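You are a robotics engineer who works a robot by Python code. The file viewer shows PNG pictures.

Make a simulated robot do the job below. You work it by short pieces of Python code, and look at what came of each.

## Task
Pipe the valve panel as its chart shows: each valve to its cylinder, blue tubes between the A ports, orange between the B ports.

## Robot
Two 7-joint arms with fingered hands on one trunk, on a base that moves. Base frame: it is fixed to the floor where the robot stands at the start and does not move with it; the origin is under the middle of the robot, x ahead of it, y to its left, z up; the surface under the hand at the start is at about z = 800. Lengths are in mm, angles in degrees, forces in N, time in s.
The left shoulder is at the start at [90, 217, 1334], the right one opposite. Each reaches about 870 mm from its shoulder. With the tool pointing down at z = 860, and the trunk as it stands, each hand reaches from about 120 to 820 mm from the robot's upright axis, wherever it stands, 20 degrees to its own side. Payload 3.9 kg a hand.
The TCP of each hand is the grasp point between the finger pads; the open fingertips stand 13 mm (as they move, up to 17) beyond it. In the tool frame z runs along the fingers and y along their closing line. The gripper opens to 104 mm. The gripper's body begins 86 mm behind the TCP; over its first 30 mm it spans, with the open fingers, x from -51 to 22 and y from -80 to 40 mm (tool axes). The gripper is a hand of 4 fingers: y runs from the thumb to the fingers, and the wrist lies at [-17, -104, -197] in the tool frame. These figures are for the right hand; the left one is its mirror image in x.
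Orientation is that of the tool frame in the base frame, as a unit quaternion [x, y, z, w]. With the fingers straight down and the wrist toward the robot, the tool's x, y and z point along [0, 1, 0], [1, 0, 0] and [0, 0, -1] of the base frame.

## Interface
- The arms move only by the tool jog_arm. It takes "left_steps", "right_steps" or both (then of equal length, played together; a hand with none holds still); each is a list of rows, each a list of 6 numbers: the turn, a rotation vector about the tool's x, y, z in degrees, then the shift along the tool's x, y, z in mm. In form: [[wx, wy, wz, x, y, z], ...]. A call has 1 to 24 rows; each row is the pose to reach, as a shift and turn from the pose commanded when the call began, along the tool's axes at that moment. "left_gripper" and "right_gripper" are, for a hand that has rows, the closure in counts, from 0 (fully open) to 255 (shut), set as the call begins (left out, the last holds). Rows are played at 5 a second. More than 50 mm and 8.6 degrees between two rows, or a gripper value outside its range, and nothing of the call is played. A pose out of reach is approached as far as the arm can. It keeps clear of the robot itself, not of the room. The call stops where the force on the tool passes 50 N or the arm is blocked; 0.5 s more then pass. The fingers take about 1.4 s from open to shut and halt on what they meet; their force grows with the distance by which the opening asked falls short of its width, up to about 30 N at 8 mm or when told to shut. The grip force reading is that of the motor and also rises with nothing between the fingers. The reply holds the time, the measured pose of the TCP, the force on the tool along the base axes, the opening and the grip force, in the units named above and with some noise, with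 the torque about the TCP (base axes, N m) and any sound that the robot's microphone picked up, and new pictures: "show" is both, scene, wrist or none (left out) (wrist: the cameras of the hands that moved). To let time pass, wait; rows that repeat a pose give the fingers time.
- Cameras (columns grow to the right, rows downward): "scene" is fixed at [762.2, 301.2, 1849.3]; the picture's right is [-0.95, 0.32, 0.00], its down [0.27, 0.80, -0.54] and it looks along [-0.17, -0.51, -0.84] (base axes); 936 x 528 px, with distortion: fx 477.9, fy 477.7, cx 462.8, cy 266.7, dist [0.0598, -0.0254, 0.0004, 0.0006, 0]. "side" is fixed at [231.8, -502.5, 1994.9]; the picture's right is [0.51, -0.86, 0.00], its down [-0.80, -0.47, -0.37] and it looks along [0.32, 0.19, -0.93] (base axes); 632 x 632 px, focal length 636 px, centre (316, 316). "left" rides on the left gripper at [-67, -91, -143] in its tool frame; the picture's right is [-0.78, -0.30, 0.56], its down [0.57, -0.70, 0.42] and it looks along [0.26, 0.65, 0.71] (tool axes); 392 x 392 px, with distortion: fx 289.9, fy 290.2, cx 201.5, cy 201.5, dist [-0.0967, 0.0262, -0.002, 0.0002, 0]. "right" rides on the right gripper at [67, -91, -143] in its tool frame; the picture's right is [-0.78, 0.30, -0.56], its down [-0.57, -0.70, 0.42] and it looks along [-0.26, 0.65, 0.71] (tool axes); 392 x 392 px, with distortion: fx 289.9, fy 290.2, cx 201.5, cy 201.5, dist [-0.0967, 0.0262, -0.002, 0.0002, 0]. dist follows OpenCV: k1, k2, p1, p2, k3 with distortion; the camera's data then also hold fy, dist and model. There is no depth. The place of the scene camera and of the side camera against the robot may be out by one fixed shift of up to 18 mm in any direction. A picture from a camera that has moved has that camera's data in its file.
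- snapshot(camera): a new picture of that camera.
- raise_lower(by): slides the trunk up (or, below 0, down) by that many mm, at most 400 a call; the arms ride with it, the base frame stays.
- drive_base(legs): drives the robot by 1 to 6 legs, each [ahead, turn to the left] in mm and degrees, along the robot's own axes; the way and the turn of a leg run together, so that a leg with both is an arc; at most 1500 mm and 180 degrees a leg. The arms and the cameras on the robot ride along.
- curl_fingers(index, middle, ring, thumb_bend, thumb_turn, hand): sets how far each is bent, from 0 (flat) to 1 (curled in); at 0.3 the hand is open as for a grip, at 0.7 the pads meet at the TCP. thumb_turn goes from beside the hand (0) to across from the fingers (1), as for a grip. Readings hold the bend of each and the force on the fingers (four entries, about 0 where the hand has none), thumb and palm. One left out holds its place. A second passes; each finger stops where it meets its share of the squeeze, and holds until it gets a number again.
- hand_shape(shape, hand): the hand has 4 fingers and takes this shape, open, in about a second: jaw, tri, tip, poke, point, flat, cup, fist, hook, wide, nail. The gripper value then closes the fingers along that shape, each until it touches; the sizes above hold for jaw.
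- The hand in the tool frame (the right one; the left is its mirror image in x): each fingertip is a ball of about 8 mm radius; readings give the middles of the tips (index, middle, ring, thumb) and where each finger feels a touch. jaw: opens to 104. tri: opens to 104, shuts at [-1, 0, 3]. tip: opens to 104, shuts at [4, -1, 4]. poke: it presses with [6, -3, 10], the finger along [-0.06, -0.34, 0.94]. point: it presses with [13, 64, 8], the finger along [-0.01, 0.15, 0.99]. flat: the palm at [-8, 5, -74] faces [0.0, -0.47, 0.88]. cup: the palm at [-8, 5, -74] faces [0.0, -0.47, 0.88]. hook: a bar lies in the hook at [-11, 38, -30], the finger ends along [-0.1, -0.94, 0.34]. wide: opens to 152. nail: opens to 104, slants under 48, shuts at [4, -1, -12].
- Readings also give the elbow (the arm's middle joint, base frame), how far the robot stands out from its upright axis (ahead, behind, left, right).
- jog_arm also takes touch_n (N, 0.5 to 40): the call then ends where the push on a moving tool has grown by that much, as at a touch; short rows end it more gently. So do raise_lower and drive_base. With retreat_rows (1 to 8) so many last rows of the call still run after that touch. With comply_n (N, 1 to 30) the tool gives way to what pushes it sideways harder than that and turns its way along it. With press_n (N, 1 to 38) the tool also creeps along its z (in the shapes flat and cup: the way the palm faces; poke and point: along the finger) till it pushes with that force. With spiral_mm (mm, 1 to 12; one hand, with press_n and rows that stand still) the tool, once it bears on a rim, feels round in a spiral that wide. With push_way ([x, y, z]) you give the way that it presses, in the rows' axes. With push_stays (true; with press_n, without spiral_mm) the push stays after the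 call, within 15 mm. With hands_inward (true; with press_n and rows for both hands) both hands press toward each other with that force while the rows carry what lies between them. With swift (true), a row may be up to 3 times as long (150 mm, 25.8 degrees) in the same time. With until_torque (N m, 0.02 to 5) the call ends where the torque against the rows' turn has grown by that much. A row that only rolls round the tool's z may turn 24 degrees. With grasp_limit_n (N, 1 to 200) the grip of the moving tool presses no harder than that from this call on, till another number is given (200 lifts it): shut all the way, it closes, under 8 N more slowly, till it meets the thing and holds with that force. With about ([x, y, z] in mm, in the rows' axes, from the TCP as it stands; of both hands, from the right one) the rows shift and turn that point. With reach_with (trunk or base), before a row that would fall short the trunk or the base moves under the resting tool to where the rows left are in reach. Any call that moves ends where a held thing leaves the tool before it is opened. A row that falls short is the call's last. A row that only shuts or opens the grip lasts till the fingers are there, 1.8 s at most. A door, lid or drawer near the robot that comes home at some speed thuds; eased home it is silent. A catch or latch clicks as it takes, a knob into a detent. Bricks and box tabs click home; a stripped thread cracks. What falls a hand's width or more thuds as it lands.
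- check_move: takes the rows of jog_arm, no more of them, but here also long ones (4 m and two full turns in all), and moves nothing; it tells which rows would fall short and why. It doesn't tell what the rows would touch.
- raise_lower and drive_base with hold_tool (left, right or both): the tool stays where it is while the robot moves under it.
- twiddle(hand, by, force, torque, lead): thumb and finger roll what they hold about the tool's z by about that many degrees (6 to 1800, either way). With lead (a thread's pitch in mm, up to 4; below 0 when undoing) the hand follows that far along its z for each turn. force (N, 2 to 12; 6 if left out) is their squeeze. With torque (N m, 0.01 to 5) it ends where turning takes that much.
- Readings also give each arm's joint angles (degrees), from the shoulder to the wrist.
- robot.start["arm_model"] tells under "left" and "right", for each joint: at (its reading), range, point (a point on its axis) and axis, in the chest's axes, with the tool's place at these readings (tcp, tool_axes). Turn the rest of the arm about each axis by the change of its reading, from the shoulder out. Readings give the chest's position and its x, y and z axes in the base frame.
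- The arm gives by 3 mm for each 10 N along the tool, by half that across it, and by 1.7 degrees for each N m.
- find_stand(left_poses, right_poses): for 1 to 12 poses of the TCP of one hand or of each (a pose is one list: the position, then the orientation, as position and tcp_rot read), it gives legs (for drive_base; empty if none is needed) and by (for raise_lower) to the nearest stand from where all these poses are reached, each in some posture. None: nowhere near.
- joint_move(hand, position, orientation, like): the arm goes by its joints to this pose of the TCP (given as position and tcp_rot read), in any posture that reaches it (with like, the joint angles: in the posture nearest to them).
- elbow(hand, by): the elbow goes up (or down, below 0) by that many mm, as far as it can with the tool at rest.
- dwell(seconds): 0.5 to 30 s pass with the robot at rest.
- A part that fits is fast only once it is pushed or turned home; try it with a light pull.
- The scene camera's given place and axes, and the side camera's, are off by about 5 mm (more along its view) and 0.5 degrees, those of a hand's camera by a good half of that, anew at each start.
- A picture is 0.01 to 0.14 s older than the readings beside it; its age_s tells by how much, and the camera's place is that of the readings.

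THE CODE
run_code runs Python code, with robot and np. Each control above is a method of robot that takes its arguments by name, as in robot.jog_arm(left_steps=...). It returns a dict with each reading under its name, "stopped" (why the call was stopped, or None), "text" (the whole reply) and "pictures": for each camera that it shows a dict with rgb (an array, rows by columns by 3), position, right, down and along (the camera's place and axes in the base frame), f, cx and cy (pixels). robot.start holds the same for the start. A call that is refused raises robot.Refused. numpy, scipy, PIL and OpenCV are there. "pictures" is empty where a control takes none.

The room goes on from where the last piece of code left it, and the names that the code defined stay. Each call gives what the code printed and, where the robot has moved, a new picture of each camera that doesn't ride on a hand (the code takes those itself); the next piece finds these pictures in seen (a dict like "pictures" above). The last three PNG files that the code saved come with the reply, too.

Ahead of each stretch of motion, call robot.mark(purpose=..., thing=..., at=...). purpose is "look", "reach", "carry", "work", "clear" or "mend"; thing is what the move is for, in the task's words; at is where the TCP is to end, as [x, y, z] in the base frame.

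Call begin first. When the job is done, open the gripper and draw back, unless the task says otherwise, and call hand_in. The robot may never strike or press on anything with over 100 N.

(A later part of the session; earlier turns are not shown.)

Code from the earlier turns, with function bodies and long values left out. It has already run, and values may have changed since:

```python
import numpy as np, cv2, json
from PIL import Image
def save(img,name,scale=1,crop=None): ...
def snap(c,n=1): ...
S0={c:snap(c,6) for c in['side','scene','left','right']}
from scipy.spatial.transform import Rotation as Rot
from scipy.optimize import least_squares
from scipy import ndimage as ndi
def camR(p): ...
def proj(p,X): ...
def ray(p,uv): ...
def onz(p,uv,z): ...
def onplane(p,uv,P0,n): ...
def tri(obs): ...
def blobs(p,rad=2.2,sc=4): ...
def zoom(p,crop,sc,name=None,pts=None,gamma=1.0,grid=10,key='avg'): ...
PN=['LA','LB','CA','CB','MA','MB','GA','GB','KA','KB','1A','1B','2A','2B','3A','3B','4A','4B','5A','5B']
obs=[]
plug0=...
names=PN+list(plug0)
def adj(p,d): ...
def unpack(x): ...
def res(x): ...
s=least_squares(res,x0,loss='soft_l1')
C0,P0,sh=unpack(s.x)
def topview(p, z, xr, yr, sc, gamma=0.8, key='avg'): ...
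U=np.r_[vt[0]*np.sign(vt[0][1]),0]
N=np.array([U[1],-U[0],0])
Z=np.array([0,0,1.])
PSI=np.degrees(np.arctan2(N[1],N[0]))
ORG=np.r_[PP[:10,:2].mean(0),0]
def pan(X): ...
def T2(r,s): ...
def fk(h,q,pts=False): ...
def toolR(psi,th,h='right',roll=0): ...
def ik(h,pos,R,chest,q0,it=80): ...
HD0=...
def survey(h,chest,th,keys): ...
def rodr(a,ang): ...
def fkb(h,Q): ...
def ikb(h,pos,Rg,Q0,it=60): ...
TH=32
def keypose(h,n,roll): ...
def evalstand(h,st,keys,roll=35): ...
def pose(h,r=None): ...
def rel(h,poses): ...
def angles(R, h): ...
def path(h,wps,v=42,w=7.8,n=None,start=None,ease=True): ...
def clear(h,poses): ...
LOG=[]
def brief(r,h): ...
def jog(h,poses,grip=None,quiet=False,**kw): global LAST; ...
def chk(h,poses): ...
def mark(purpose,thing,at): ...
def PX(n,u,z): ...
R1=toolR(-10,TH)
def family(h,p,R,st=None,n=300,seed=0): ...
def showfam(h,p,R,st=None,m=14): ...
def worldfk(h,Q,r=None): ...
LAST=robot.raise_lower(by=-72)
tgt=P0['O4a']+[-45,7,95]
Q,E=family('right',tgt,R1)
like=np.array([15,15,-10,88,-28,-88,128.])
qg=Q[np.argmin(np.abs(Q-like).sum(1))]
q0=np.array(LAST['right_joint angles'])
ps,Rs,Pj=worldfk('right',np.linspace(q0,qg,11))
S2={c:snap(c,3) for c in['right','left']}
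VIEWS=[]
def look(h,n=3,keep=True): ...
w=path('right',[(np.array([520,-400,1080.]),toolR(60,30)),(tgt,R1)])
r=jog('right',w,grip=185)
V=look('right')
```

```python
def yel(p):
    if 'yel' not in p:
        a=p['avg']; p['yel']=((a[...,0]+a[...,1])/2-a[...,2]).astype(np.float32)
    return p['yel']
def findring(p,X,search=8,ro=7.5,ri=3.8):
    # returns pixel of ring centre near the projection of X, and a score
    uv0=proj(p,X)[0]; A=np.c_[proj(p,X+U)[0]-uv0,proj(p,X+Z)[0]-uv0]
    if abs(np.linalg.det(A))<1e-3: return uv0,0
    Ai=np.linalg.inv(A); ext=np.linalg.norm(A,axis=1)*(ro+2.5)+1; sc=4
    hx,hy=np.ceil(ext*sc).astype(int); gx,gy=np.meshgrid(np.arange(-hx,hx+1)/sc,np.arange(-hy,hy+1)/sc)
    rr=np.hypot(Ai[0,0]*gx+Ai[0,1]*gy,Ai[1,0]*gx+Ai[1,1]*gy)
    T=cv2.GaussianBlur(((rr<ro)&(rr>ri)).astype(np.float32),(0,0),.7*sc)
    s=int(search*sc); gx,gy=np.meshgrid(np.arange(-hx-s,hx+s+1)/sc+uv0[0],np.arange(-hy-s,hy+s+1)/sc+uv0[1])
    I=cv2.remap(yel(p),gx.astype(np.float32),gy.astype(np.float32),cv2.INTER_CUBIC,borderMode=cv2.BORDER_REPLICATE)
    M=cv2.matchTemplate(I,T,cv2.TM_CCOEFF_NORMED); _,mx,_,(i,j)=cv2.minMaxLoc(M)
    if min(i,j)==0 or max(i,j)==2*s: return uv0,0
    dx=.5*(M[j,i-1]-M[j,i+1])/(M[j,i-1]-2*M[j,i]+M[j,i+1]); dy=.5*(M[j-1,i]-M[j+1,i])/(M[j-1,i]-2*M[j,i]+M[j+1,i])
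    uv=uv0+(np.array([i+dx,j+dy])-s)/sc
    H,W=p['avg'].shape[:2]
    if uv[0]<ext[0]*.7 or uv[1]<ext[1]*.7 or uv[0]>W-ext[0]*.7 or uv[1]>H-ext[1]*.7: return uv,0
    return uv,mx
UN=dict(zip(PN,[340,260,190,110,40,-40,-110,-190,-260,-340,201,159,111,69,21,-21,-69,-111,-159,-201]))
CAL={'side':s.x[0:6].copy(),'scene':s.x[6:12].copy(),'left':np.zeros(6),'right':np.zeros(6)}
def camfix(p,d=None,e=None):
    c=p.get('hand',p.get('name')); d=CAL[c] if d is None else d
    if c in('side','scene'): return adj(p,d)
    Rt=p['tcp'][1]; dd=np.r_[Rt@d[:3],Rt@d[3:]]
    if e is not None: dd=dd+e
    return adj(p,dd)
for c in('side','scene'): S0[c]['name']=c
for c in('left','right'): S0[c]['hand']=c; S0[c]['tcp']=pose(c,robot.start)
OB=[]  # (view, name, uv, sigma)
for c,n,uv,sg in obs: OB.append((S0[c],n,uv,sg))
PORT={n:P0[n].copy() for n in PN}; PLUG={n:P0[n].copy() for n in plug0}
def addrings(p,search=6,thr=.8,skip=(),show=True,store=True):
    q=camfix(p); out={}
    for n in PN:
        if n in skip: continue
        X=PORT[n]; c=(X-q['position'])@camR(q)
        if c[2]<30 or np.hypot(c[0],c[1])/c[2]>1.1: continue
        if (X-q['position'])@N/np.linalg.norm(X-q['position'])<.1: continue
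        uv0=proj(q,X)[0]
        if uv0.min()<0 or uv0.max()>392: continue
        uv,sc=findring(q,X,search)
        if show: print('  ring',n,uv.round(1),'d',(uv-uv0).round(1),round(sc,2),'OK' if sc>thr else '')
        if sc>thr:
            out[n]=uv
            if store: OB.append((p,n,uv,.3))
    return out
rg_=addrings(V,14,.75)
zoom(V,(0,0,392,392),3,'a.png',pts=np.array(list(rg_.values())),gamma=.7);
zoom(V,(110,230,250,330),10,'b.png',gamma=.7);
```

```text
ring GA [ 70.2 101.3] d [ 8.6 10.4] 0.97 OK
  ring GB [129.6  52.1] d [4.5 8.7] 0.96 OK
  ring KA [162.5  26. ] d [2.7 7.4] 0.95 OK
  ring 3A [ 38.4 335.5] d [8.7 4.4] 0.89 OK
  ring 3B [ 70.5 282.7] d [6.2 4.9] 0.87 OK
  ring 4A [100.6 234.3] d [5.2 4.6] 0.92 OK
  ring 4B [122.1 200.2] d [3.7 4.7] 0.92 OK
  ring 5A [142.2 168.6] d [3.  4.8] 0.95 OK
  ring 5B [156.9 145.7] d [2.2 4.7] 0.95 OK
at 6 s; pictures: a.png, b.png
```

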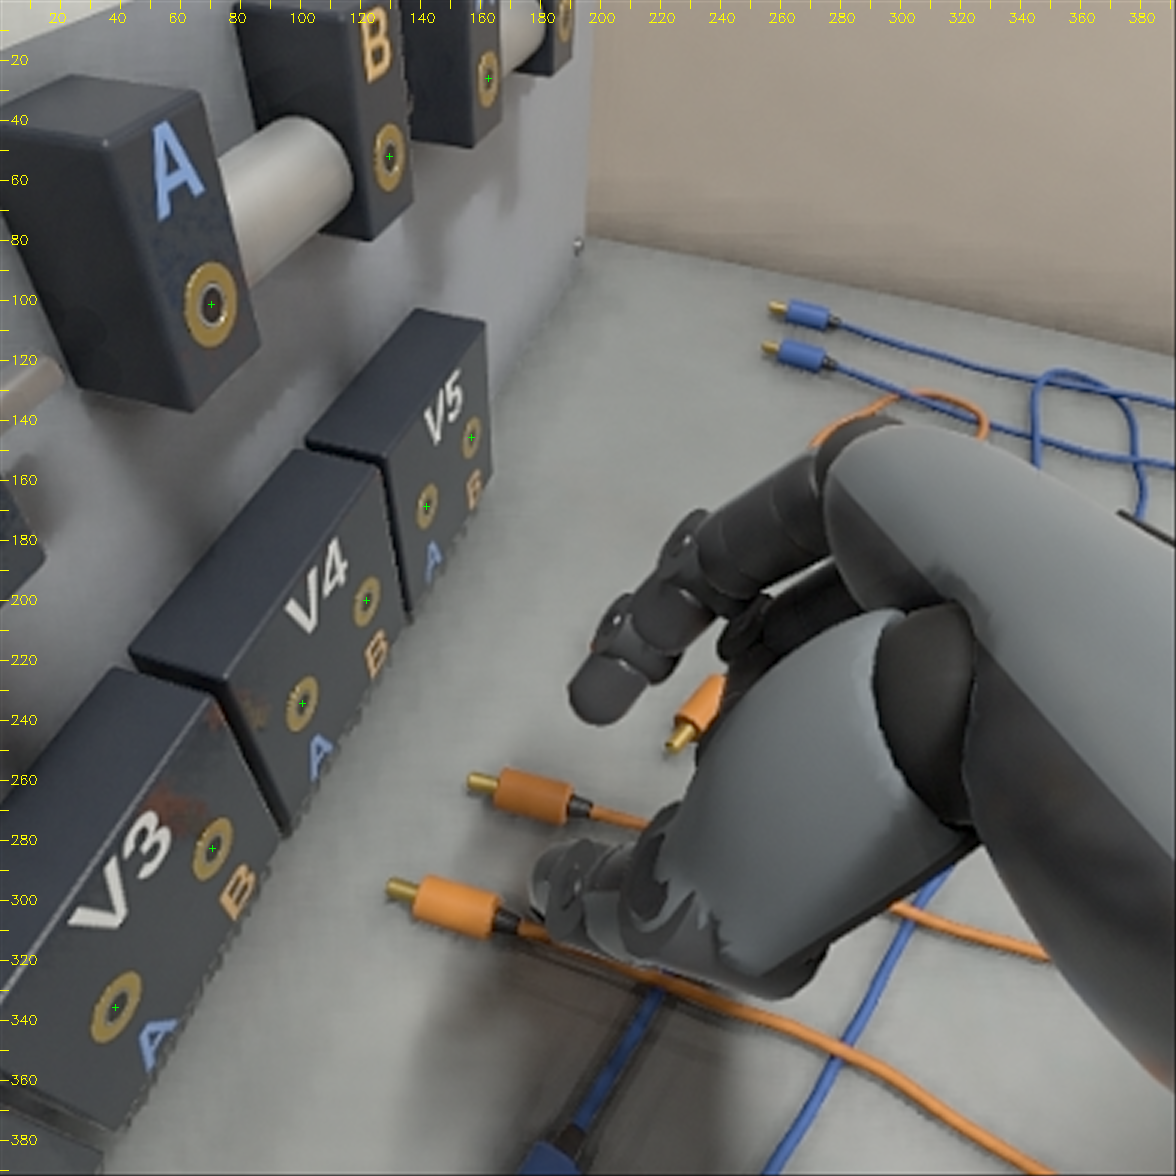

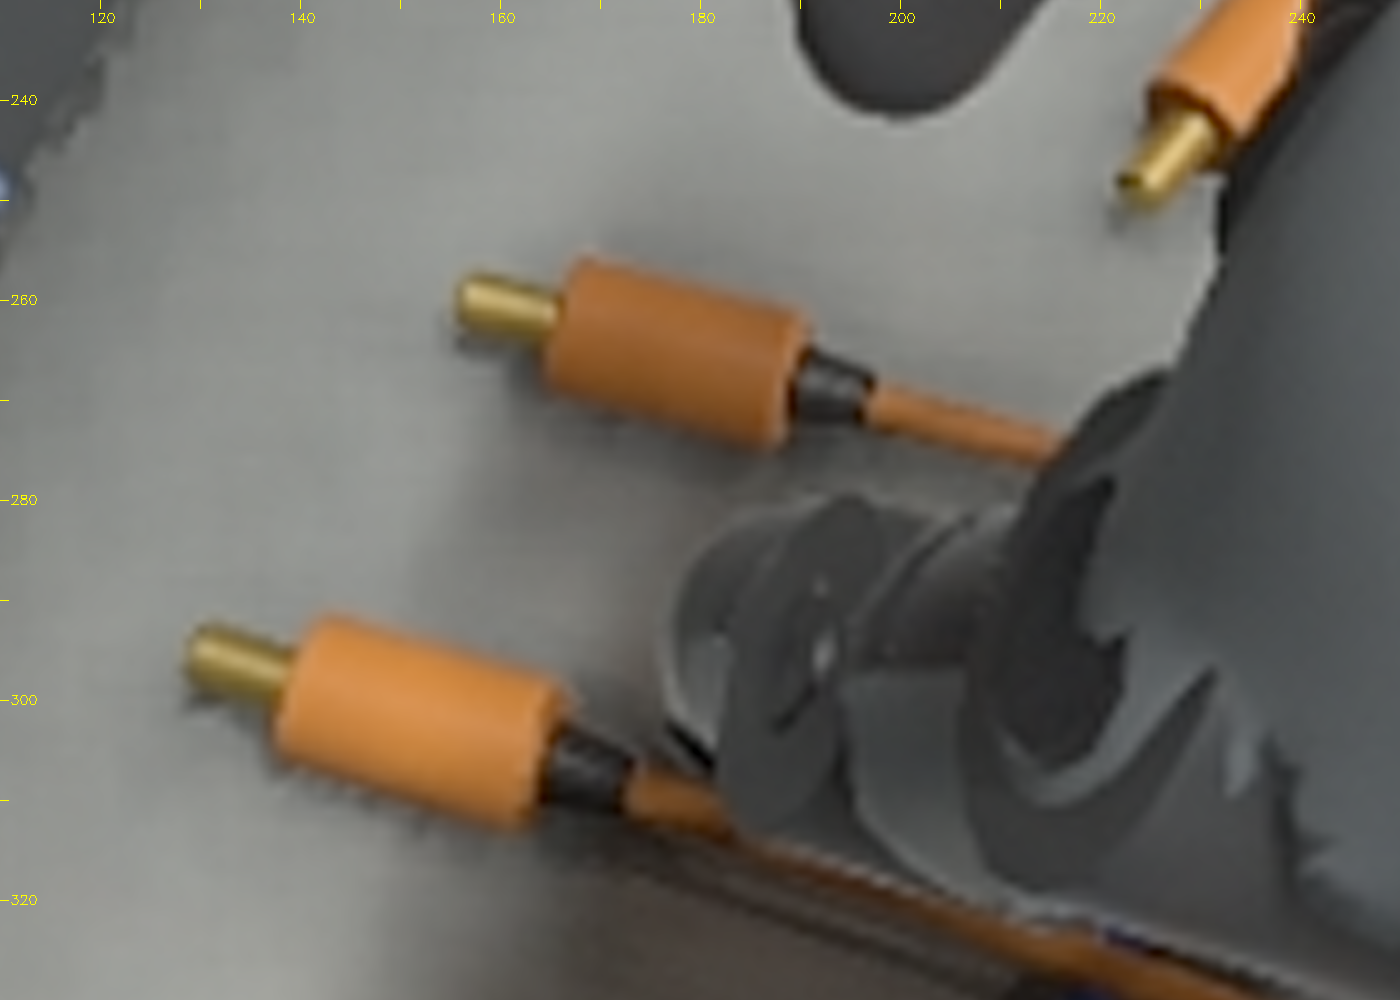

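```python
for n,uv in(('O4a',(152.1,302.3)),('O4b',(177.6,265.5)),('B5a',(267.0,118.3)),('B5b',(269.2,105.0))): OB.append((V,n,np.array(uv),.4))
for c in('right','left'):
    S2[c]['hand']=c; S2[c]['tcp']=(None,pose(c,robot.start)[1]); addrings(S2[c],4,.7,show=False)
TIPOB=[]
PANX=np.array([ORG[0],ORG[1],PSI,974.6,854.6,-30.])
def ports(px):
    a=np.radians(px[2]); n=np.array([np.cos(a),np.sin(a),0]); u=np.array([-np.sin(a),np.cos(a),0])
    return {k:np.array([px[0],px[1],px[3] if i<10 else px[4]])+u*(UN[k]+(0 if i<10 else px[5])) for i,k in enumerate(PN)}
ZP=808.
def BA(verbose=True):
    global PANX,PORT,PLUG,ZP,ORG,N,U,PSI,VE
    vs=[]; 
    for o in OB:
        if not any(o[0] is v for v in vs): vs.append(o[0])
    byv=[[o for o in OB if o[0] is v] for v in vs]
    cs=list(CAL); pl=list(PLUG)
    def un(x):
        cal={c:x[6*i:6*i+6] for i,c in enumerate(cs)}; sh=x[24:27]; zp=x[27]; px=x[28:34]
        P=ports(px); k=34
        for n in pl: P[n]=np.r_[x[k:k+2],zp]; k+=2
        return cal,sh,zp,px,P,x[k:].reshape(-1,6)
    def res(x,det=False):
        cal,sh,zp,px,P,E=un(x); r=[]; D=[]
        for v,os_,e in zip(vs,byv,E):
            c=v.get('hand',v.get('name')); q=camfix(v,cal[c],e)
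            d=proj(q,np.array([P[o[1]] for o in os_]))-np.array([o[2] for o in os_]); D.append(d)
            r.append((d/np.array([o[3] for o in os_])[:,None]).ravel()); r.append(e[:3]/.3); r.append(e[3:]/.06)
        for c in cs:
            d=cal[c]
            r.append(np.r_[(d[:3]-sh)/4,d[3:]/.35] if c in('side','scene') else np.r_[d[:3]/2.5,d[3:]/.25])
        for v,X,uv,sg in TIPOB:
            q=camfix(v,cal[v['hand']]); r.append((proj(q,v['tcp'][0]+v['tcp'][1]@X)[0]-uv)/sg)
        r.append(sh/8); r.append([(px[3]-px[4]-120)/.5])
        return D if det else np.concatenate(r)
    x0=np.r_[np.concatenate([CAL[c] for c in cs]),np.zeros(3),ZP,PANX,np.concatenate([PLUG[n][:2] for n in pl]),np.zeros(6*len(vs))]
    s=least_squares(res,x0,loss='soft_l1')
    cal,sh,ZP,PANX,P,E=un(s.x)
    for c in cs: CAL[c]=cal[c].copy()
    PORT={n:P[n] for n in PN}; PLUG={n:P[n] for n in pl}
    PSI=PANX[2]; a=np.radians(PSI); N=np.array([np.cos(a),np.sin(a),0]); U=np.array([-np.sin(a),np.cos(a),0]); ORG=np.r_[PANX[:2],0]
    if verbose:
        sd=np.sqrt(np.diag(np.linalg.inv(s.jac.T@s.jac)))
        print('panel',PANX.round(2),'sd',sd[28:34].round(2),'zp',round(ZP,1))
        for i,c in enumerate(cs): print(c,CAL[c].round(2),'sd',sd[6*i:6*i+6].round(2))
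        print('rms px',[round(float(np.sqrt((d**2).mean())),2) for d in res(s.x,True)])
BA()
q=camfix(V); p,R=V['tcp']
print('index tip predicted',proj(q,p+R@V['tips'][0]),'thumb',proj(q,p+R@V['tips'][3]))
print(PLUG['O4a'],PLUG['O4b'])
zoom(V,(170,190,240,260),12,'a.png',pts=proj(q,p+R@V['tips'][0]),gamma=.6,grid=5);
```

```text
panel [ 722.18 -297.61   -8.69  972.63  852.81  -30.03] sd [1.03 0.98 0.17 2.53 2.56 0.18] zp 805.7
side [-6.77  3.56 -5.72  0.14 -0.11 -0.24] sd [2.2  2.55 2.82 0.11 0.11 0.16]
scene [-7.16  5.79 -4.4   0.18  0.05  0.26] sd [4.23 3.33 4.43 0.2  0.23 0.17]
left [ 0.13  1.9   3.02  0.19 -0.01 -0.22] sd [1.52 1.9  2.63 0.16 0.13 0.19]
right [ 4.2  -2.45 -1.64 -0.21  0.14  0.24] sd [1.35 0.86 2.51 0.11 0.07 0.16]
rms px [0.17, 0.14, 0.19, 0.23, 0.14, 0.11, 0.18]
index tip predicted [[201.94734409 228.9016024 ]] thumb [[193.00967579 295.64856142]]
[ 657.3638627  -361.91948113  805.68143425] [ 641.24705076 -403.07923237  805.68143425]
at 6 s; pictures: a.png
```

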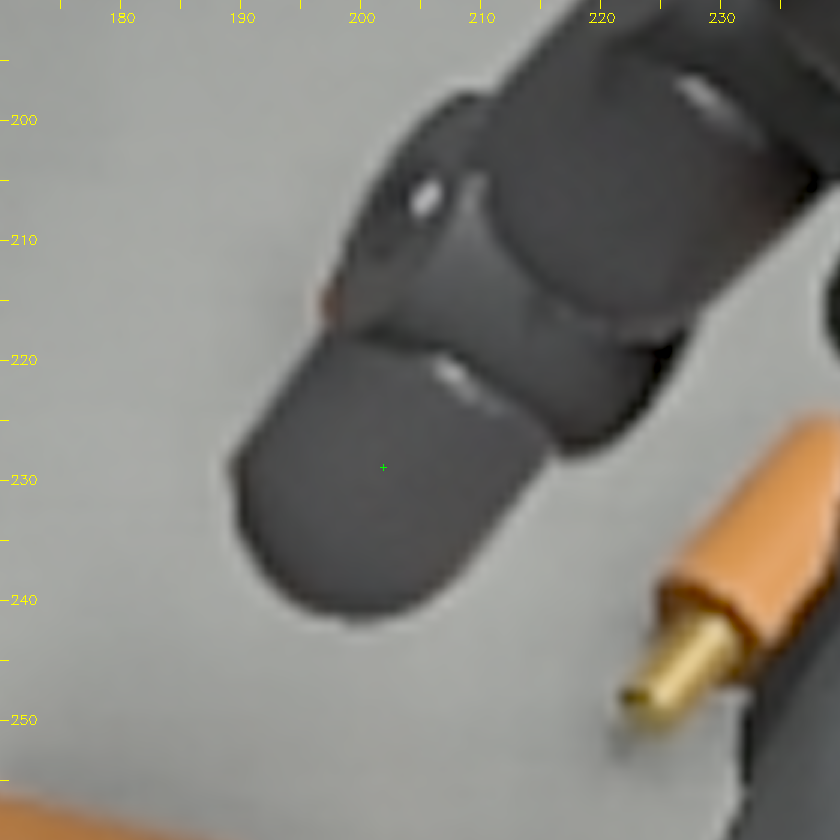

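```python
DIM=dict(rb=7.,hb=12.,rp=3.,lp=11.)
def feats(p,col):
    k='f'+col
    if k not in p:
        a=p['avg']; R,G,B=a[...,0],a[...,1],a[...,2]
        body=(R-G) if col=='o' else (B-R)*.8
        pin=(G-B)-(0.5*np.maximum(R-G-25,0) if col=='o' else 0)
        if col=='b': pin=np.maximum((R+G)/2-B,-5)
        p[k]=(body.astype(np.float32),pin.astype(np.float32))
    return p[k]
def silh(q,c,a,D=DIM,rear=True):
    # silhouette points, outward directions, part index
    P=[];O=[];K=[]
    def side(s,r,k):
        X=c+a*s; v=q['position']-X; v=v-a*(v@a); d=np.linalg.norm(v); v/=d; t=np.cross(a,v); cs=r/d
        for sg in(1,-1):
            o=v*cs+sg*t*np.sqrt(1-cs*cs); P.append(X+r*o); O.append(o); K.append(k)
    def cap(s,r,sg,k,angs):
        X=c+a*s; v=q['position']-X; vis=(v@a)*sg>0; v=v-a*(v@a); v/=np.linalg.norm(v); t=np.cross(a,v)
        for g in angs:
            g=np.radians(g); o=(-v if vis else v)*np.cos(g)+t*np.sin(g); P.append(X+r*o); O.append(a*sg); K.append(k)
    for s in np.linspace(-D['hb']+2,D['hb']-2,9): side(s,D['rb'],0)
    cap(D['hb'],D['rb']-.4,1,0,(-62,-50,-40,40,50,62))
    if rear: cap(-D['hb'],D['rb']-.4,-1,0,(-60,-45,-30,30,45,60))
    for s in np.linspace(D['hb']+3,D['hb']+D['lp']-2.2,6): side(s,D['rp'],1)
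    cap(D['hb']+D['lp'],D['rp']-1,1,1,(-35,0,35))
    return np.array(P),np.array(O),np.array(K)
def edges(q,col,c,a,L,D=DIM,minG=6):
    P,O,K=silh(q,c,a,D); uv=proj(q,P); nn=proj(q,P+.5*O)-uv
    ax=proj(q,c+a)[0]-proj(q,c)[0]; ax/=np.linalg.norm(ax); per=np.array([-ax[1],ax[0]])
    iscap=np.abs(O@a)>.9
    nn=np.where(iscap[:,None],np.sign(nn@ax)[:,None]*ax,np.sign(nn@per)[:,None]*per)
    F=feats(q,col); ts=np.arange(-L-1,L+1.01,.125); T=uv.copy(); W=np.zeros(len(P))
    for i in range(len(P)):
        xy=uv[i]+ts[:,None]*nn[i]
        f=ndi.map_coordinates(F[K[i]],[xy[:,1],xy[:,0]],order=1,mode='nearest'); f=ndi.gaussian_filter1d(f,5)
        g=-np.gradient(f)*8; g2=g[8:-8]; j=g2.argmax()+8
        if j<=8 or j>=len(ts)-9 or g[j]<minG: continue
        if f[max(j-12,0)]<14: continue
        T[i]=uv[i]+ts[j]*nn[i]; W[i]=min(1,g[j]/14)
    return T,nn,W,K
def fitplug(qs,col,par,x0,prior=None,Ls=(4,2.5,1.5,1.5),dims=False,sig=.3):
    x=np.array(x0,float); D=dict(DIM)
    if dims: x=np.r_[x,list(D.values())]
    nx=len(x0)
    def gd(x): return dict(zip(DIM,x[nx:])) if dims else DIM
    for L in Ls:
        E=[edges(q,col,*par(x[:nx]),L,gd(x)) for q in qs]
        def res(x):
            r=[]
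            for q,(T,nn,W,K) in zip(qs,E):
                P,O,_=silh(q,*par(x[:nx]),gd(x)); r.append(((proj(q,P)-T)*nn).sum(1)*W/sig)
            if prior is not None: r.append(prior(x[:nx]))
            r.append((x[:nx]-x0)/100)
            return np.concatenate(r)
        s=least_squares(res,x,loss='cauchy'); x=s.x
    nin=[int(((E[i][2]>0)&(np.abs(((proj(q,silh(q,*par(x[:nx]),gd(x))[0])-E[i][0])*E[i][1]).sum(1))<.7)).sum()) for i,q in enumerate(qs)]
    return x,nin
def hdv(ps,el=0): 
    ps,el=np.radians([ps,el]); return np.array([np.cos(ps)*np.cos(el),np.sin(ps)*np.cos(el),np.sin(el)])
def ontable(x): return np.r_[x[:2],ZP+x[3]],hdv(x[2],x[4])
def drawplug(q,c,a,half=28,sc=8,gamma=.7,extra=None):
    u0=proj(q,c+3*a)[0]; pts=proj(q,silh(q,c,a)[0])
    if extra is not None: pts=np.vstack([pts,proj(q,extra)])
    x0,y0=int(u0[0]-half),int(u0[1]-half)
    im=zoom(q,(x0,y0,x0+2*half,y0+2*half),sc,gamma=gamma)
    for t in pts: cv2.circle(im,(int(round((t[0]-x0)*sc)),int(round((t[1]-y0)*sc))),2,(0,255,0),-1)
    return im
q=camfix(V); ims=[]
for n in('O4a','O4b'):
    x,nin=fitplug([q],'o',ontable,[*PLUG[n][:2],HD0[n],0,0],prior=lambda x:[x[3]/.01,x[4]/.01],dims=True); print(n,x.round(2),nin)
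    ims.append(drawplug(q,*ontable(x[:5]),sc=10))
    x,nin=fitplug([camfix(S0['side'])],'o',ontable,[*PLUG[n][:2],HD0[n],0,0],prior=lambda x:[x[3]/.01,x[4]/.01],Ls=(2,1.5,1)); print(n,'side',x.round(2),nin)
Image.fromarray(np.hstack(ims)).save('a.png')
```

```text
O4a [ 657.31 -362.13   -8.21   -0.      0.      6.59   11.43    2.26   10.72] [45]
O4a side [ 657.16 -362.08   -9.23   -0.     -0.  ] [43]
O4b [ 641.06 -403.24   -7.4     0.      0.      6.7    11.75    2.21   10.67] [45]
O4b side [ 641.27 -403.7    -7.87   -0.     -0.  ] [45]
at 6 s; pictures: a.png
```

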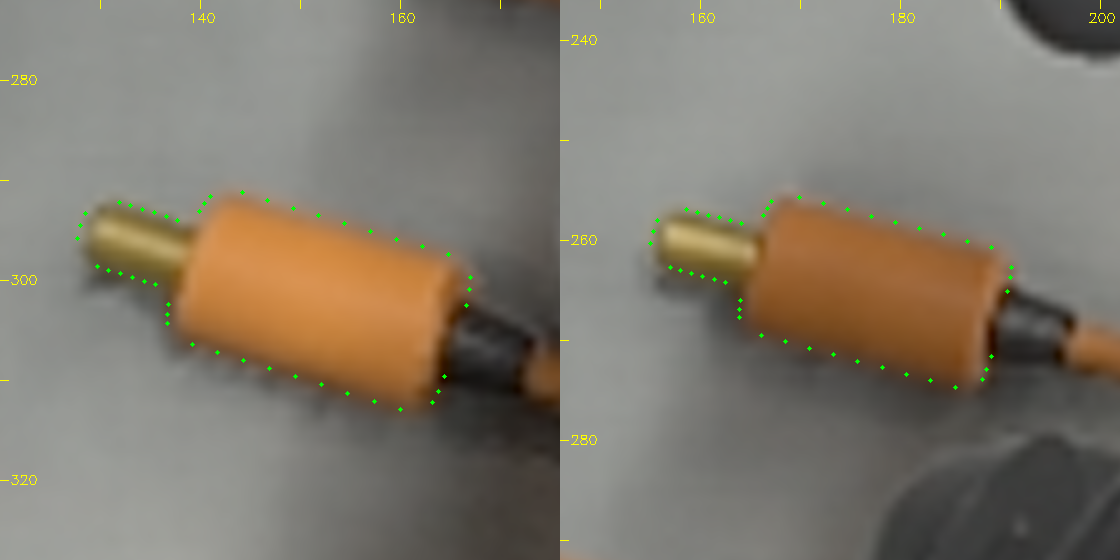

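```python
DIM.update(rb=6.7,hb=11.6,rp=2.3,lp=10.7)
GP={'right':np.array([4.05,-.85,3.55]),'left':np.array([-4.05,-.85,3.55])}
def GF(h,th=None):
    t=np.radians(TH if th is None else th); c=np.array([.264,.964,.029]); c/=np.linalg.norm(c)
    x=np.array([1.,0,0]); x-=c*(x@c); x/=np.linalg.norm(x); z=np.cross(x,c)
    a=np.cos(t)*x+np.sin(t)*z; up=np.sin(t)*x-np.cos(t)*z
    if h=='left': a=a*[-1,1,1]; up=up*[-1,1,1]
    return np.c_[a,np.cross(up,a),up]
def gpose(h,X,psi,roll=0,th=None):
    a=hdv(psi); F=np.c_[a,np.cross(Z,a),Z]; sg=1 if h=='right' else -1
    R=Rot.from_rotvec(a*np.radians(sg*roll)).as_matrix()@F@GF(h,th).T
    return np.array(X)-R@GP[h],R
def pinch(h,r=None):
    p,R=pose(h,r); return p+R@GP[h]
hd=-8.4; Xg=np.r_[657.3,-362.1,ZP]-2*hdv(hd)
w=path('right',[gpose('right',Xg+[-10,1,50],hd),gpose('right',Xg+[0,0,13],hd)],v=30)
chk('right',w)
mark('reach','orange tube plug',gpose('right',Xg,hd)[0])
r=jog('right',w,grip=188)
V=look('right'); addrings(V,4,.85)
q=camfix(V)
x,nin=fitplug([q],'o',ontable,[657.3,-362.1,hd,0,0],prior=lambda x:[x[3]/.01,x[4]/.01]); print(x.round(2),nin, 'pinch',pinch('right'))
zoom(V,(0,0,392,392),3,'a.png',pts=proj(q,silh(q,*ontable(x))[0]),gamma=.7);
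```

```text
check: every row is in reach
right fingertips at the last pose, as now bent (base frame): [[651.0, -384.0, 818.0], [619.0, -348.0, 854.0], [602.0, -337.0, 851.0], [660.0, -340.0, 820.0]] ('table', (np.float64(8.3), 4, 0), 'panel', (np.float64(41.4), 4, 18))
t=7.5 stop=None right pos=[ 651.4 -361.1  818.4] pan=[-60.4 -73.5 818.4] F=[0.1, 1.4, -0.2] T=[0.01, 0.0, -0.03] w=28.1 gf=0.1 ff=[0.0, 0.0, 0.0, 0.0, 0.0, 0.0]
   tips [8.1, 19.3, 3.8] [1.0, -22.3, 2.7] q [33.1, 34.7, -45.8, 70.9, 9.8, -89.5, 160.6] chest z 1239.8
   extra {"right joints allow a turn about the tool's z of": [60.0, -130.0]}
  ring 3A [ 58.8 350.8] d [0. 0.] 0 
  ring 3B [ 88.8 263.7] d [3.8 3.5] 0.91 OK
  ring 4A [111.5 187.3] d [3.3 2.9] 0.93 OK
  ring 4B [127. 138.] d [3.  2.6] 0.92 OK
  ring 5A [140.7  95.3] d [2.7 2.3] 0.92 OK
  ring 5B [150.2  66.5] d [2.4 2.1] 0.92 OK
[ 655.32 -359.68   -8.28    0.     -0.  ] [39] pinch [ 656.66415697 -362.2306845   817.54110304]
at 7 s; pictures: scene, side, a.png
```

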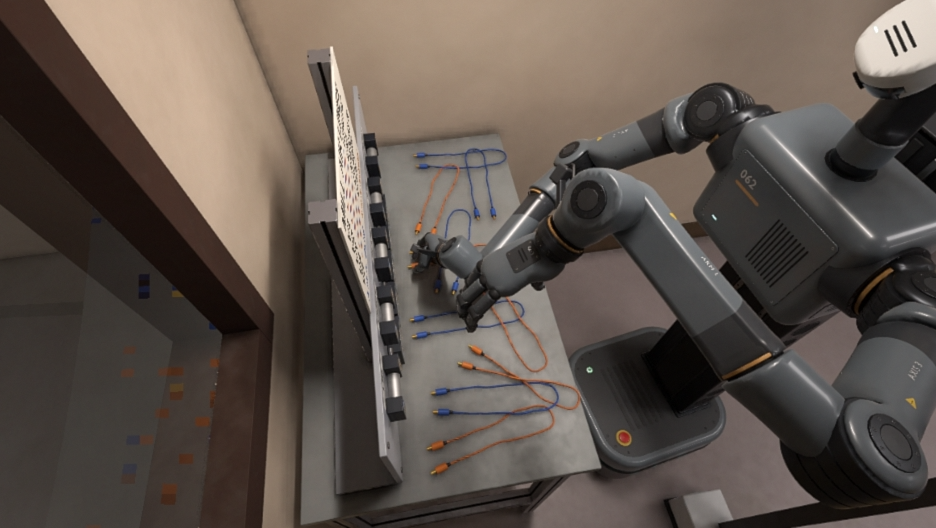

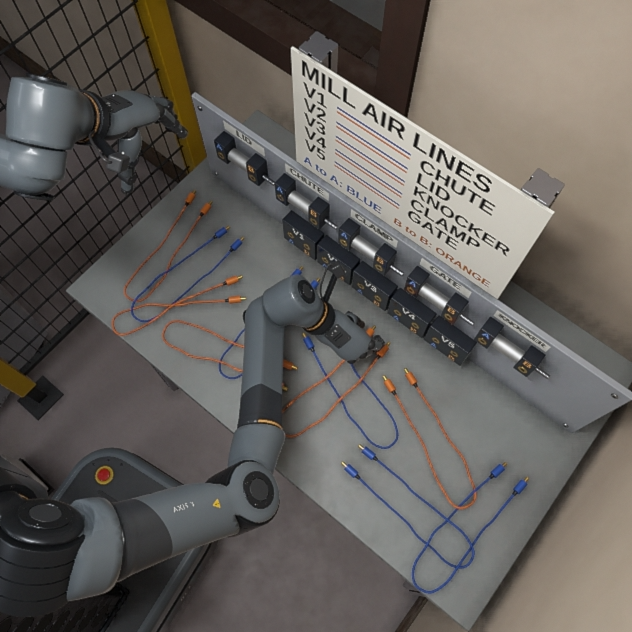

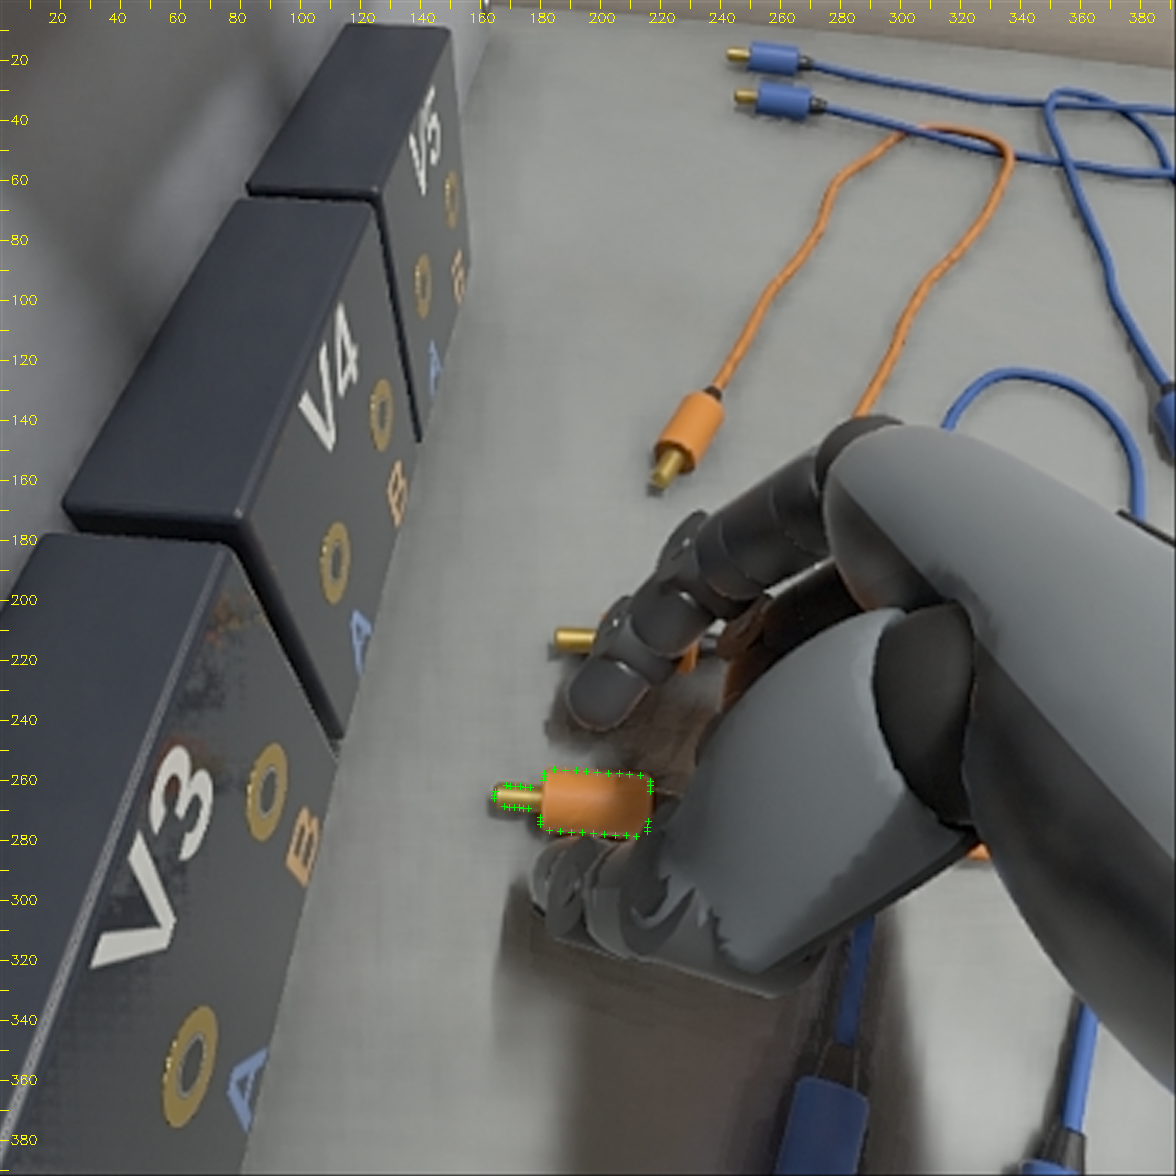

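```python
for v in [S0['right']]+VIEWS:
    p,R=v['tcp']; print((R.T@(v['position']-p)).round(2), (R.T@camR(v)).round(4).ravel(), v['age_s'])
OB.append((V,'O4a',proj(q,ontable(x)[0])[0],.3))
CALb={k:v.copy() for k,v in CAL.items()}
BA()
q=camfix(V); p,R=V['tcp']
print('index tip predicted',proj(q,p+R@V['tips'][0]),PLUG['O4a'])
```

```text
[  64.87  -90.89 -142.46] [-0.7758 -0.5739 -0.2623  0.298  -0.6997  0.6493 -0.5562  0.4256  0.7138] 0.017
[  67.53  -90.03 -141.43] [-0.7755 -0.5741 -0.2628  0.2991 -0.7005  0.6479 -0.5561  0.4238  0.715 ] 0.041
[  66.17  -91.52 -142.13] [-0.7757 -0.5723 -0.2659  0.2969 -0.7028  0.6465 -0.5569  0.4225  0.7151] 0.041
panel [ 721.32 -295.94   -8.67  974.67  854.83  -30.04] sd [1.02 0.95 0.16 2.42 2.44 0.18] zp 807.8
side [-7.45  5.06 -3.62  0.14 -0.1  -0.22] sd [2.2  2.52 2.71 0.11 0.11 0.16]
scene [-7.95  7.37 -2.51  0.18  0.07  0.27] sd [4.25 3.33 4.3  0.2  0.23 0.17]
left [ 1.4   1.16  1.06  0.2   0.01 -0.26] sd [1.59 1.8  2.36 0.16 0.13 0.19]
right [ 5.58 -3.54 -3.58 -0.22  0.14  0.2 ] sd [1.21 0.82 2.48 0.1  0.07 0.15]
rms px [0.17, 0.15, 0.18, 0.23, 0.13, 0.11, 0.18, 0.05]
index tip predicted [[201.17617769 230.16444679]] [ 656.35223059 -360.12574511  807.77657702]
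at 7 s; pictures: none, as the robot has not moved
```

```python
for i in range(4):
    p=robot.snapshot(camera='right')['pictures']['right']; print(p['position'],p['along'],p['age_s'])
print(V['position'])
for r in [robot.start]+LOG:
    ps,Rs,_=worldfk('right',r['right_joint angles'],r); p,R=pose('right',r); print((ps[0]-p).round(2),np.degrees(Rot.from_matrix(R.T@Rs[0]).as_rotvec()).round(2),r['chest position'],r['robot x, y, heading'])
print(LAST['text'])
```

```text
[ 664.  -287.8  984. ] [-0.0821 -0.5652 -0.8208] 0.041
[ 664.  -287.8  984. ] [-0.0821 -0.5652 -0.8208] 0.041
[ 664.  -287.8  984. ] [-0.0821 -0.5652 -0.8208] 0.041
[ 664.  -287.8  984. ] [-0.0821 -0.5652 -0.8208] 0.041
[ 664.  -287.8  984. ]
[ 0.02 -1.08 -1.2 ] [-0.03  0.05 -0.12] [0.9, -0.1, 1312.1] [2.9, 2.1, -0.0]
[ 0.   -1.15  0.3 ] [-0.    0.   -0.09] [0.9, -0.2, 1243.0] [2.9, 2.1, -0.0]
[-0.05 -0.24 -1.33] [ 0.09 -0.    0.04] [0.1, -0.5, 1239.8] [2.9, 2.1, -0.0]
t: 7.5
left_position: [587.8, -3.5, 1216.6]
left_tcp_rot: [0.706, 0.708, 0.001, -0.001]
left_ft_force: [0.8, 0.5, 0.0]
left_wrist_torque: [0.02, -0.01, 0.02]
left_gripper_width: 103.6
left_grip_force: 0.2
left_shape: jaw
left_bend: [0.3, 0.3, 0.3, 0.3, 0.98]
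left_finger forces: [0.0, 0.1, 0.1, 0.1, 0.0, 0.1]
left_fingertips: [[-12.6, 59.3, 3.6], [11.6, 59.9, 4.4], [34.8, 60.1, 0.6], [0.3, -60.2, 1.1]]
left_joint angles: [93.9, 48.4, -65.5, 107.6, 68.7, -90.1, 78.3]
left_elbow: [351.2, 326.6, 1327.5]
right_position: [651.4, -361.1, 818.4]
right_tcp_rot: [0.941, -0.202, 0.272, -0.004]
right_ft_force: [0.1, 1.4, -0.2]
right_wrist_torque: [0.01, 0.0, -0.03]
right_gripper_width: 28.1
right_grip_force: 0.1
right_shape: tip
right_bend: [0.6, 0.93, 0.95, 0.59, 1.0]
right_finger forces: [0.0, 0.0, 0.0, 0.0, 0.0, 0.0]
right_fingertips: [[8.1, 19.3, 3.8], [-11.1, -3.9, -45.5], [-29.9, -7.0, -55.1], [1.0, -22.3, 2.7]]
right_joint angles: [33.1, 34.7, -45.8, 70.9, 9.8, -89.5, 160.6]
right_elbow: [251.8, -349.3, 1049.5]
right joints allow a turn about the tool's z of: [60.0, -130.0]
trunk travel left (down, up): [-694.0, 246.0]
robot x, y, heading: [2.9, 2.1, -0.0]
stands out: [680.0, 235.0, 389.0, 432.0]
chest position: [0.1, -0.5, 1239.8]
chest axes: [[1.0, 0.0, -0.0002], [0.0, 1.0, 0.0], [0.0002, 0.0, 1.0]]
at 7 s; pictures: none, as the robot has not moved
```

```python
CAMT={'right':np.array([66.6,-91,-142.6]),'left':np.array([-66.6,-91,-142.6])}
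def steady(p):
    if p.get('steady') or p['tcp'][0] is None: return
    t,R=p['tcp']; p['pos_raw']=np.array(p['position']); p['position']=(p['pos_raw']+t+R@CAMT[p['hand']])/2
    p['tcp']=(p['position']-R@CAMT[p['hand']],R); p['steady']=True
for v in [S0['right'],S0['left']]+VIEWS: steady(v)
def look(h,n=3,keep=True):
    p=snap(h,n); p['hand']=h; p['tcp']=pose(h); p['tips']=LAST[h+'_fingertips']; steady(p)
    if keep: VIEWS.append(p)
    return p
import inspect
def BA(verbose=True):
    global PANX,PORT,PLUG,ZP,ORG,N,U,PSI
    vs=[]; 
    for o in OB:
        if not any(o[0] is v for v in vs): vs.append(o[0])
    byv=[[o for o in OB if o[0] is v] for v in vs]
    cs=list(CAL); pl=list(PLUG)
    def un(x):
        cal={c:x[6*i:6*i+6] for i,c in enumerate(cs)}; sh=x[24:27]; zp=x[27]; px=x[28:34]
        P=ports(px); k=34
        for n in pl: P[n]=np.r_[x[k:k+2],zp]; k+=2
        return cal,sh,zp,px,P,x[k:].reshape(-1,6)
    def res(x,det=False):
        cal,sh,zp,px,P,E=un(x); r=[]; D=[]
        for v,os_,e in zip(vs,byv,E):
            c=v.get('hand',v.get('name')); q=camfix(v,cal[c],e)
            d=proj(q,np.array([P[o[1]] for o in os_]))-np.array([o[2] for o in os_]); D.append(d)
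            f=1 if 'hand' in v else .01
            r.append((d/np.array([o[3] for o in os_])[:,None]).ravel()); r.append(e[:3]/(.7*f)); r.append(e[3:]/(.06*f))
        for c in cs:
            d=cal[c]
            r.append(np.r_[(d[:3]-sh)/4,d[3:]/.35] if c in('side','scene') else np.r_[d[:3]/2.5,d[3:]/.25])
        for v,X,uv,sg in TIPOB:
            q=camfix(v,cal[v['hand']]); r.append((proj(q,v['tcp'][0]+v['tcp'][1]@X)[0]-uv)/sg)
        r.append(sh/8); r.append([(px[3]-px[4]-120)/.5])
        if ZOB: r.append([(zp-ZOB[0])/ZOB[1]])
        return D if det else np.concatenate(r)
    x0=np.r_[np.concatenate([CAL[c] for c in cs]),np.zeros(3),ZP,PANX,np.concatenate([PLUG[n][:2] for n in pl]),np.zeros(6*len(vs))]
    s=least_squares(res,x0,loss='soft_l1')
    cal,sh,ZP,PANX,P,E=un(s.x)
    for c in cs: CAL[c]=cal[c].copy()
    PORT={n:P[n] for n in PN}; PLUG={n:P[n] for n in pl}
    PSI=PANX[2]; a=np.radians(PSI); N=np.array([np.cos(a),np.sin(a),0]); U=np.array([-np.sin(a),np.cos(a),0]); ORG=np.r_[PANX[:2],0]
    if verbose:
        sd=np.sqrt(np.diag(np.linalg.inv(s.jac.T@s.jac)))
        print('panel',PANX.round(2),'sd',sd[28:34].round(2),'zp',round(ZP,1))
        for i,c in enumerate(cs): print(c,CAL[c].round(2),'sd',sd[6*i:6*i+6].round(2))
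        print('rms px',[round(float(np.sqrt((d**2).mean())),2) for d in res(s.x,True)])
        print('view shifts',E[:,:3].round(1).tolist())
ZOB=None
TIPOB=[(VIEWS[0],np.array([8.9,21.,4.]),np.array([200.3,230.7]),1.5)]
BA()
def register(p,thr=.85,search=5,skip=(),show=False,store=False):
    rings=addrings(p,search,thr,skip,show,store)
    if not rings: q=camfix(p); q['e']=np.zeros(6); q['tp']=p['tcp']; q['rings']={}; print('  no rings'); return q
    ns=list(rings); X=np.array([PORT[n] for n in ns]); uv=np.array([rings[n] for n in ns])
    def res(e): return np.r_[((proj(camfix(p,None,e),X)-uv)/.2).ravel(),e[:3]/.8,e[3:]/.06]
    s=least_squares(res,np.zeros(6),loss='cauchy'); e=s.x; q=camfix(p,None,e); q['e']=e; q['rings']=rings
    Re=Rot.from_rotvec(np.radians(e[3:])).as_matrix(); R=Re@p['tcp'][1]; h=p['hand']
    q['tp']=(q['position']-R@(CAMT[h]+CAL[h][:3]),R)
    print('  reg',ns,'shift',e.round(2),'res',np.abs(proj(q,X)-uv).max(1).round(1))
    return q
q=register(V)
x,nin=fitplug([q],'o',ontable,[*PLUG['O4a'][:2],hd,0,0],prior=lambda x:[x[3]/.01,x[4]/.01]); 
p,R=q['tp']; print(x.round(2),nin,'pinch',(p+R@GP['right']).round(2))
```

```text
panel [ 721.22 -296.04   -8.7   974.55  854.72  -29.98] sd [0.93 0.96 0.16 1.97 2.01 0.18] zp 807.7
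side [-7.69  4.9  -4.    0.15 -0.11 -0.25] sd [2.2  2.51 2.34 0.11 0.11 0.15]
scene [-7.91  7.27 -2.85  0.17  0.06  0.24] sd [4.21 3.32 4.12 0.2  0.23 0.17]
left [ 1.1   1.16  0.93  0.2   0.04 -0.25] sd [1.61 1.76 1.99 0.16 0.13 0.19]
right [ 5.09 -3.24 -3.37 -0.22  0.16  0.21] sd [1.1  0.92 1.89 0.1  0.07 0.14]
rms px [0.17, 0.15, 0.17, 0.23, 0.13, 0.11, 0.17, 0.05]
view shifts [[-0.0, -0.2, -0.1], [0.0, 0.0, 0.0], [0.0, -0.1, -0.3], [-0.0, -0.0, 0.0], [-0.4, 0.2, -0.1], [-0.2, 0.1, -0.0], [0.0, 0.2, 0.2], [0.8, -0.2, 0.4]]
  reg ['3A', '3B', '4A', '4B', '5A', '5B'] shift [ 0.81 -0.19  0.14 -0.07 -0.    0.02] res [0.1 0.1 0.  0.1 0.  0.1]
[ 656.26 -360.18   -8.19    0.     -0.  ] [38] pinch [ 657.56 -362.35  817.5 ]
at 7 s; pictures: none, as the robot has not moved
```

```python
def setest(h,q):
    LAST[h+'_position']=q['tp'][0].copy(); LAST[h+'_tcp_rot']=Rot.from_matrix(q['tp'][1]).as_quat()
setest('right',q)
hd=x[2]; Xg=np.r_[x[:2],ZP]-2*hdv(hd)
w=[gpose('right',Xg+[0,0,dz],hd) for dz in(7,5,3.5,2,.8,-.4,-1.6,-2.8,-4)]
r=jog('right',w,touch_n=2.5)
print(pinch('right'))
V=look('right'); q=register(V,store=True); p,R=q['tp']; print('pinch',(p+R@GP['right']).round(2))
x,nin=fitplug([q],'o',ontable,[*PLUG['O4a'][:2],hd,0,0],prior=lambda x:[x[3]/.01,x[4]/.01]); print(x.round(2),nin)
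zoom(V,(130,180,290,340),6,'a.png',gamma=.6);
```

```text
t=9.3 stop=stopped in row 7 (right hand): the force on the tool changed by as much as was asked; the commanded pose now lies on the row's line, as far along as the tool got right pos=[ 647.5 -358.   811.6] pan=[-63.5 -72.4 811.6] F=[0.4, 1.0, 2.3] T=[-0.05, -0.01, 0.0] w=25.4 gf=0.1 ff=[1.6, 0.0, 0.0, 0.0, 0.0, 0.0]
   tips [8.9, 19.2, 5.0] [1.0, -22.3, 2.7] q [32.3, 34.3, -46.0, 71.2, 9.0, -89.3, 161.2] chest z 1239.8
   extra {'right_touch': [[4.2, 21.9, 13.7], None, None, None], "right joints allow a turn about the tool's z of": [70.0, -140.0], 'stopped in row 7 (right hand)': "the force on the tool changed by as much as was asked; the commanded pose now lies on the row's line, as far along as the tool got"}
[ 652.76883059 -359.11715792  810.75213067]
  reg ['3A', '3B', '4A', '4B', '5A', '5B'] shift [ 0.45  0.16 -0.38  0.01 -0.    0.01] res [0.  0.  0.  0.1 0.1 0. ]
pinch [ 653.13 -358.77  810.43]
[ 656.22 -360.19   -8.1     0.      0.  ] [45]
at 9 s; pictures: scene, side, a.png
```

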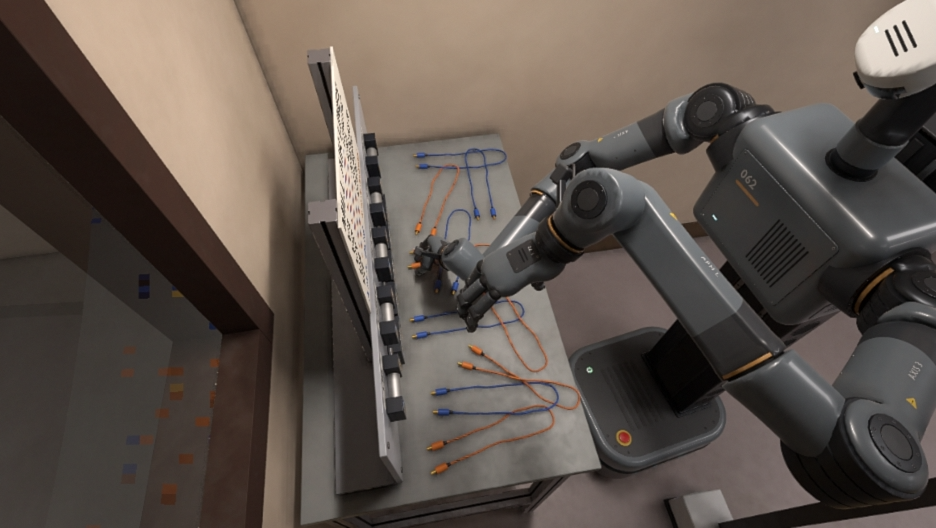

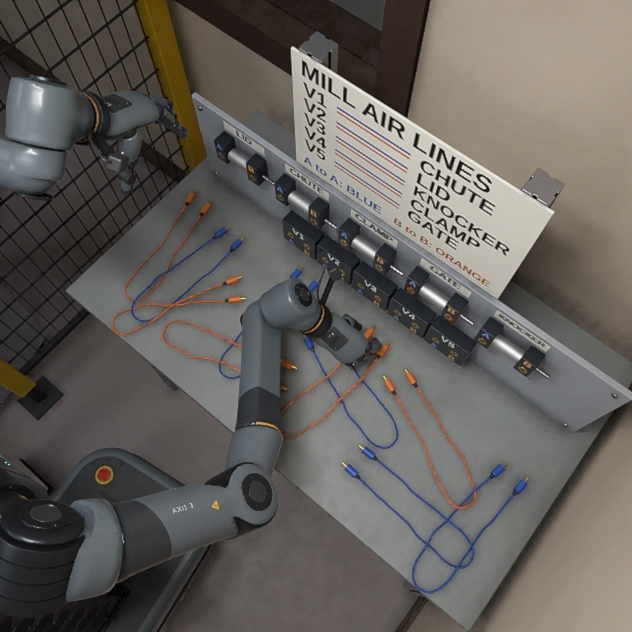

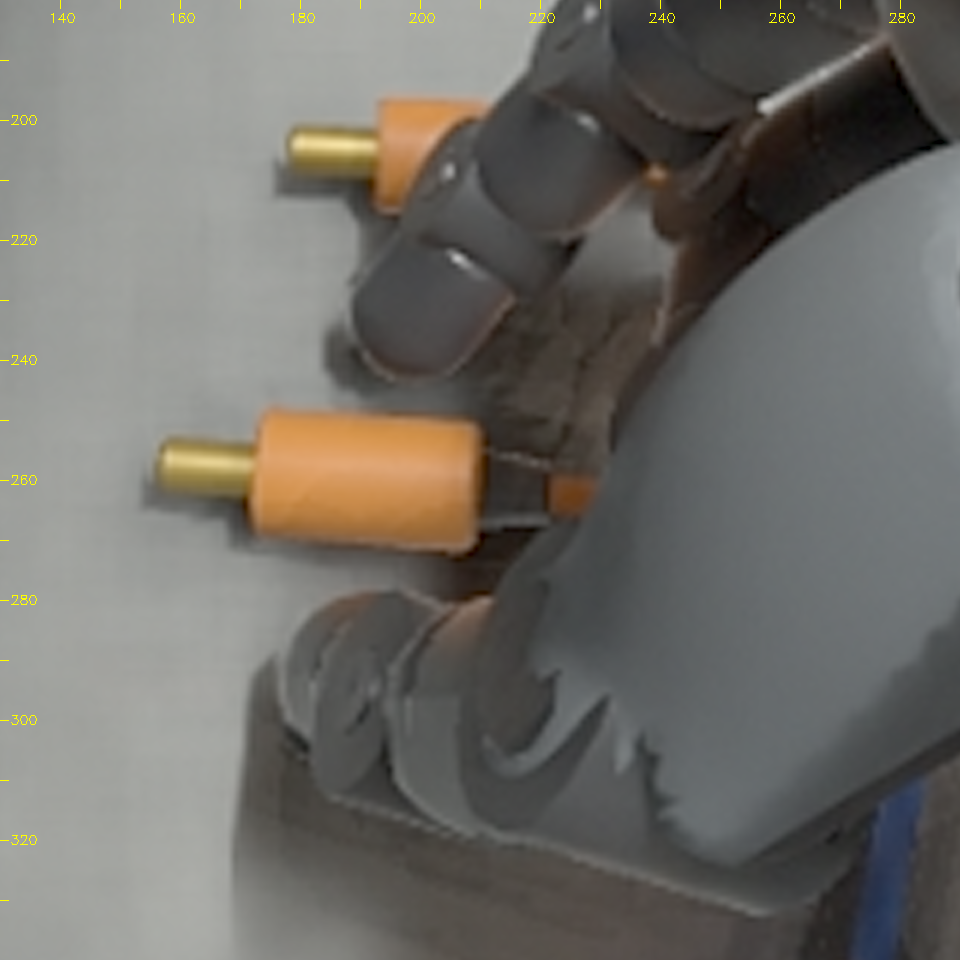

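```python
setest('right',q)
r=jog('right',[pose('right')],grip=255,grasp_limit_n=15)
V=look('right'); q=register(V); p,R=q['tp']; print('pinch',(p+R@GP['right']).round(2))
x,nin=fitplug([q],'o',ontable,[*PLUG['O4a'][:2],hd,0,0],prior=lambda x:[x[3]/.01,x[4]/.01]); print(x.round(2),nin)
zoom(V,(130,180,290,340),6,'a.png',gamma=.6);
```

```text
t=10.4 stop=None right pos=[ 645.7 -357.4  811.3] pan=[-65.4 -72.1 811.3] F=[0.0, 0.8, 2.3] T=[0.03, -0.06, 0.01] w=5.7 gf=15.2 ff=[3.9, 0.0, 0.0, 0.0, 5.8, 0.0]
   tips [7.5, 9.0, 4.5] [0.4, -15.1, 2.4] q [32.1, 34.4, -45.9, 71.5, 9.0, -89.4, 161.3] chest z 1239.8
   extra {'left_mean force': [-0.19, -0.12, 0.0], 'right_mean force': [-0.13, 0.08, 2.19], 'right_touch': [[4.5, 3.0, 5.1], None, None, [-2.3, -12.3, 8.0]], "right joints allow a turn about the tool's z of": [70.0, -140.0]}
  reg ['3A', '3B', '4A', '4B', '5A', '5B'] shift [ 0.44  0.37 -0.24  0.02 -0.   -0.02] res [0.  0.  0.  0.  0.1 0.1]
pinch [ 651.89 -357.67  810.48]
[ 657.4  -358.79    8.27    0.     -0.  ] [16]
at 11 s; pictures: scene, side, a.png
```

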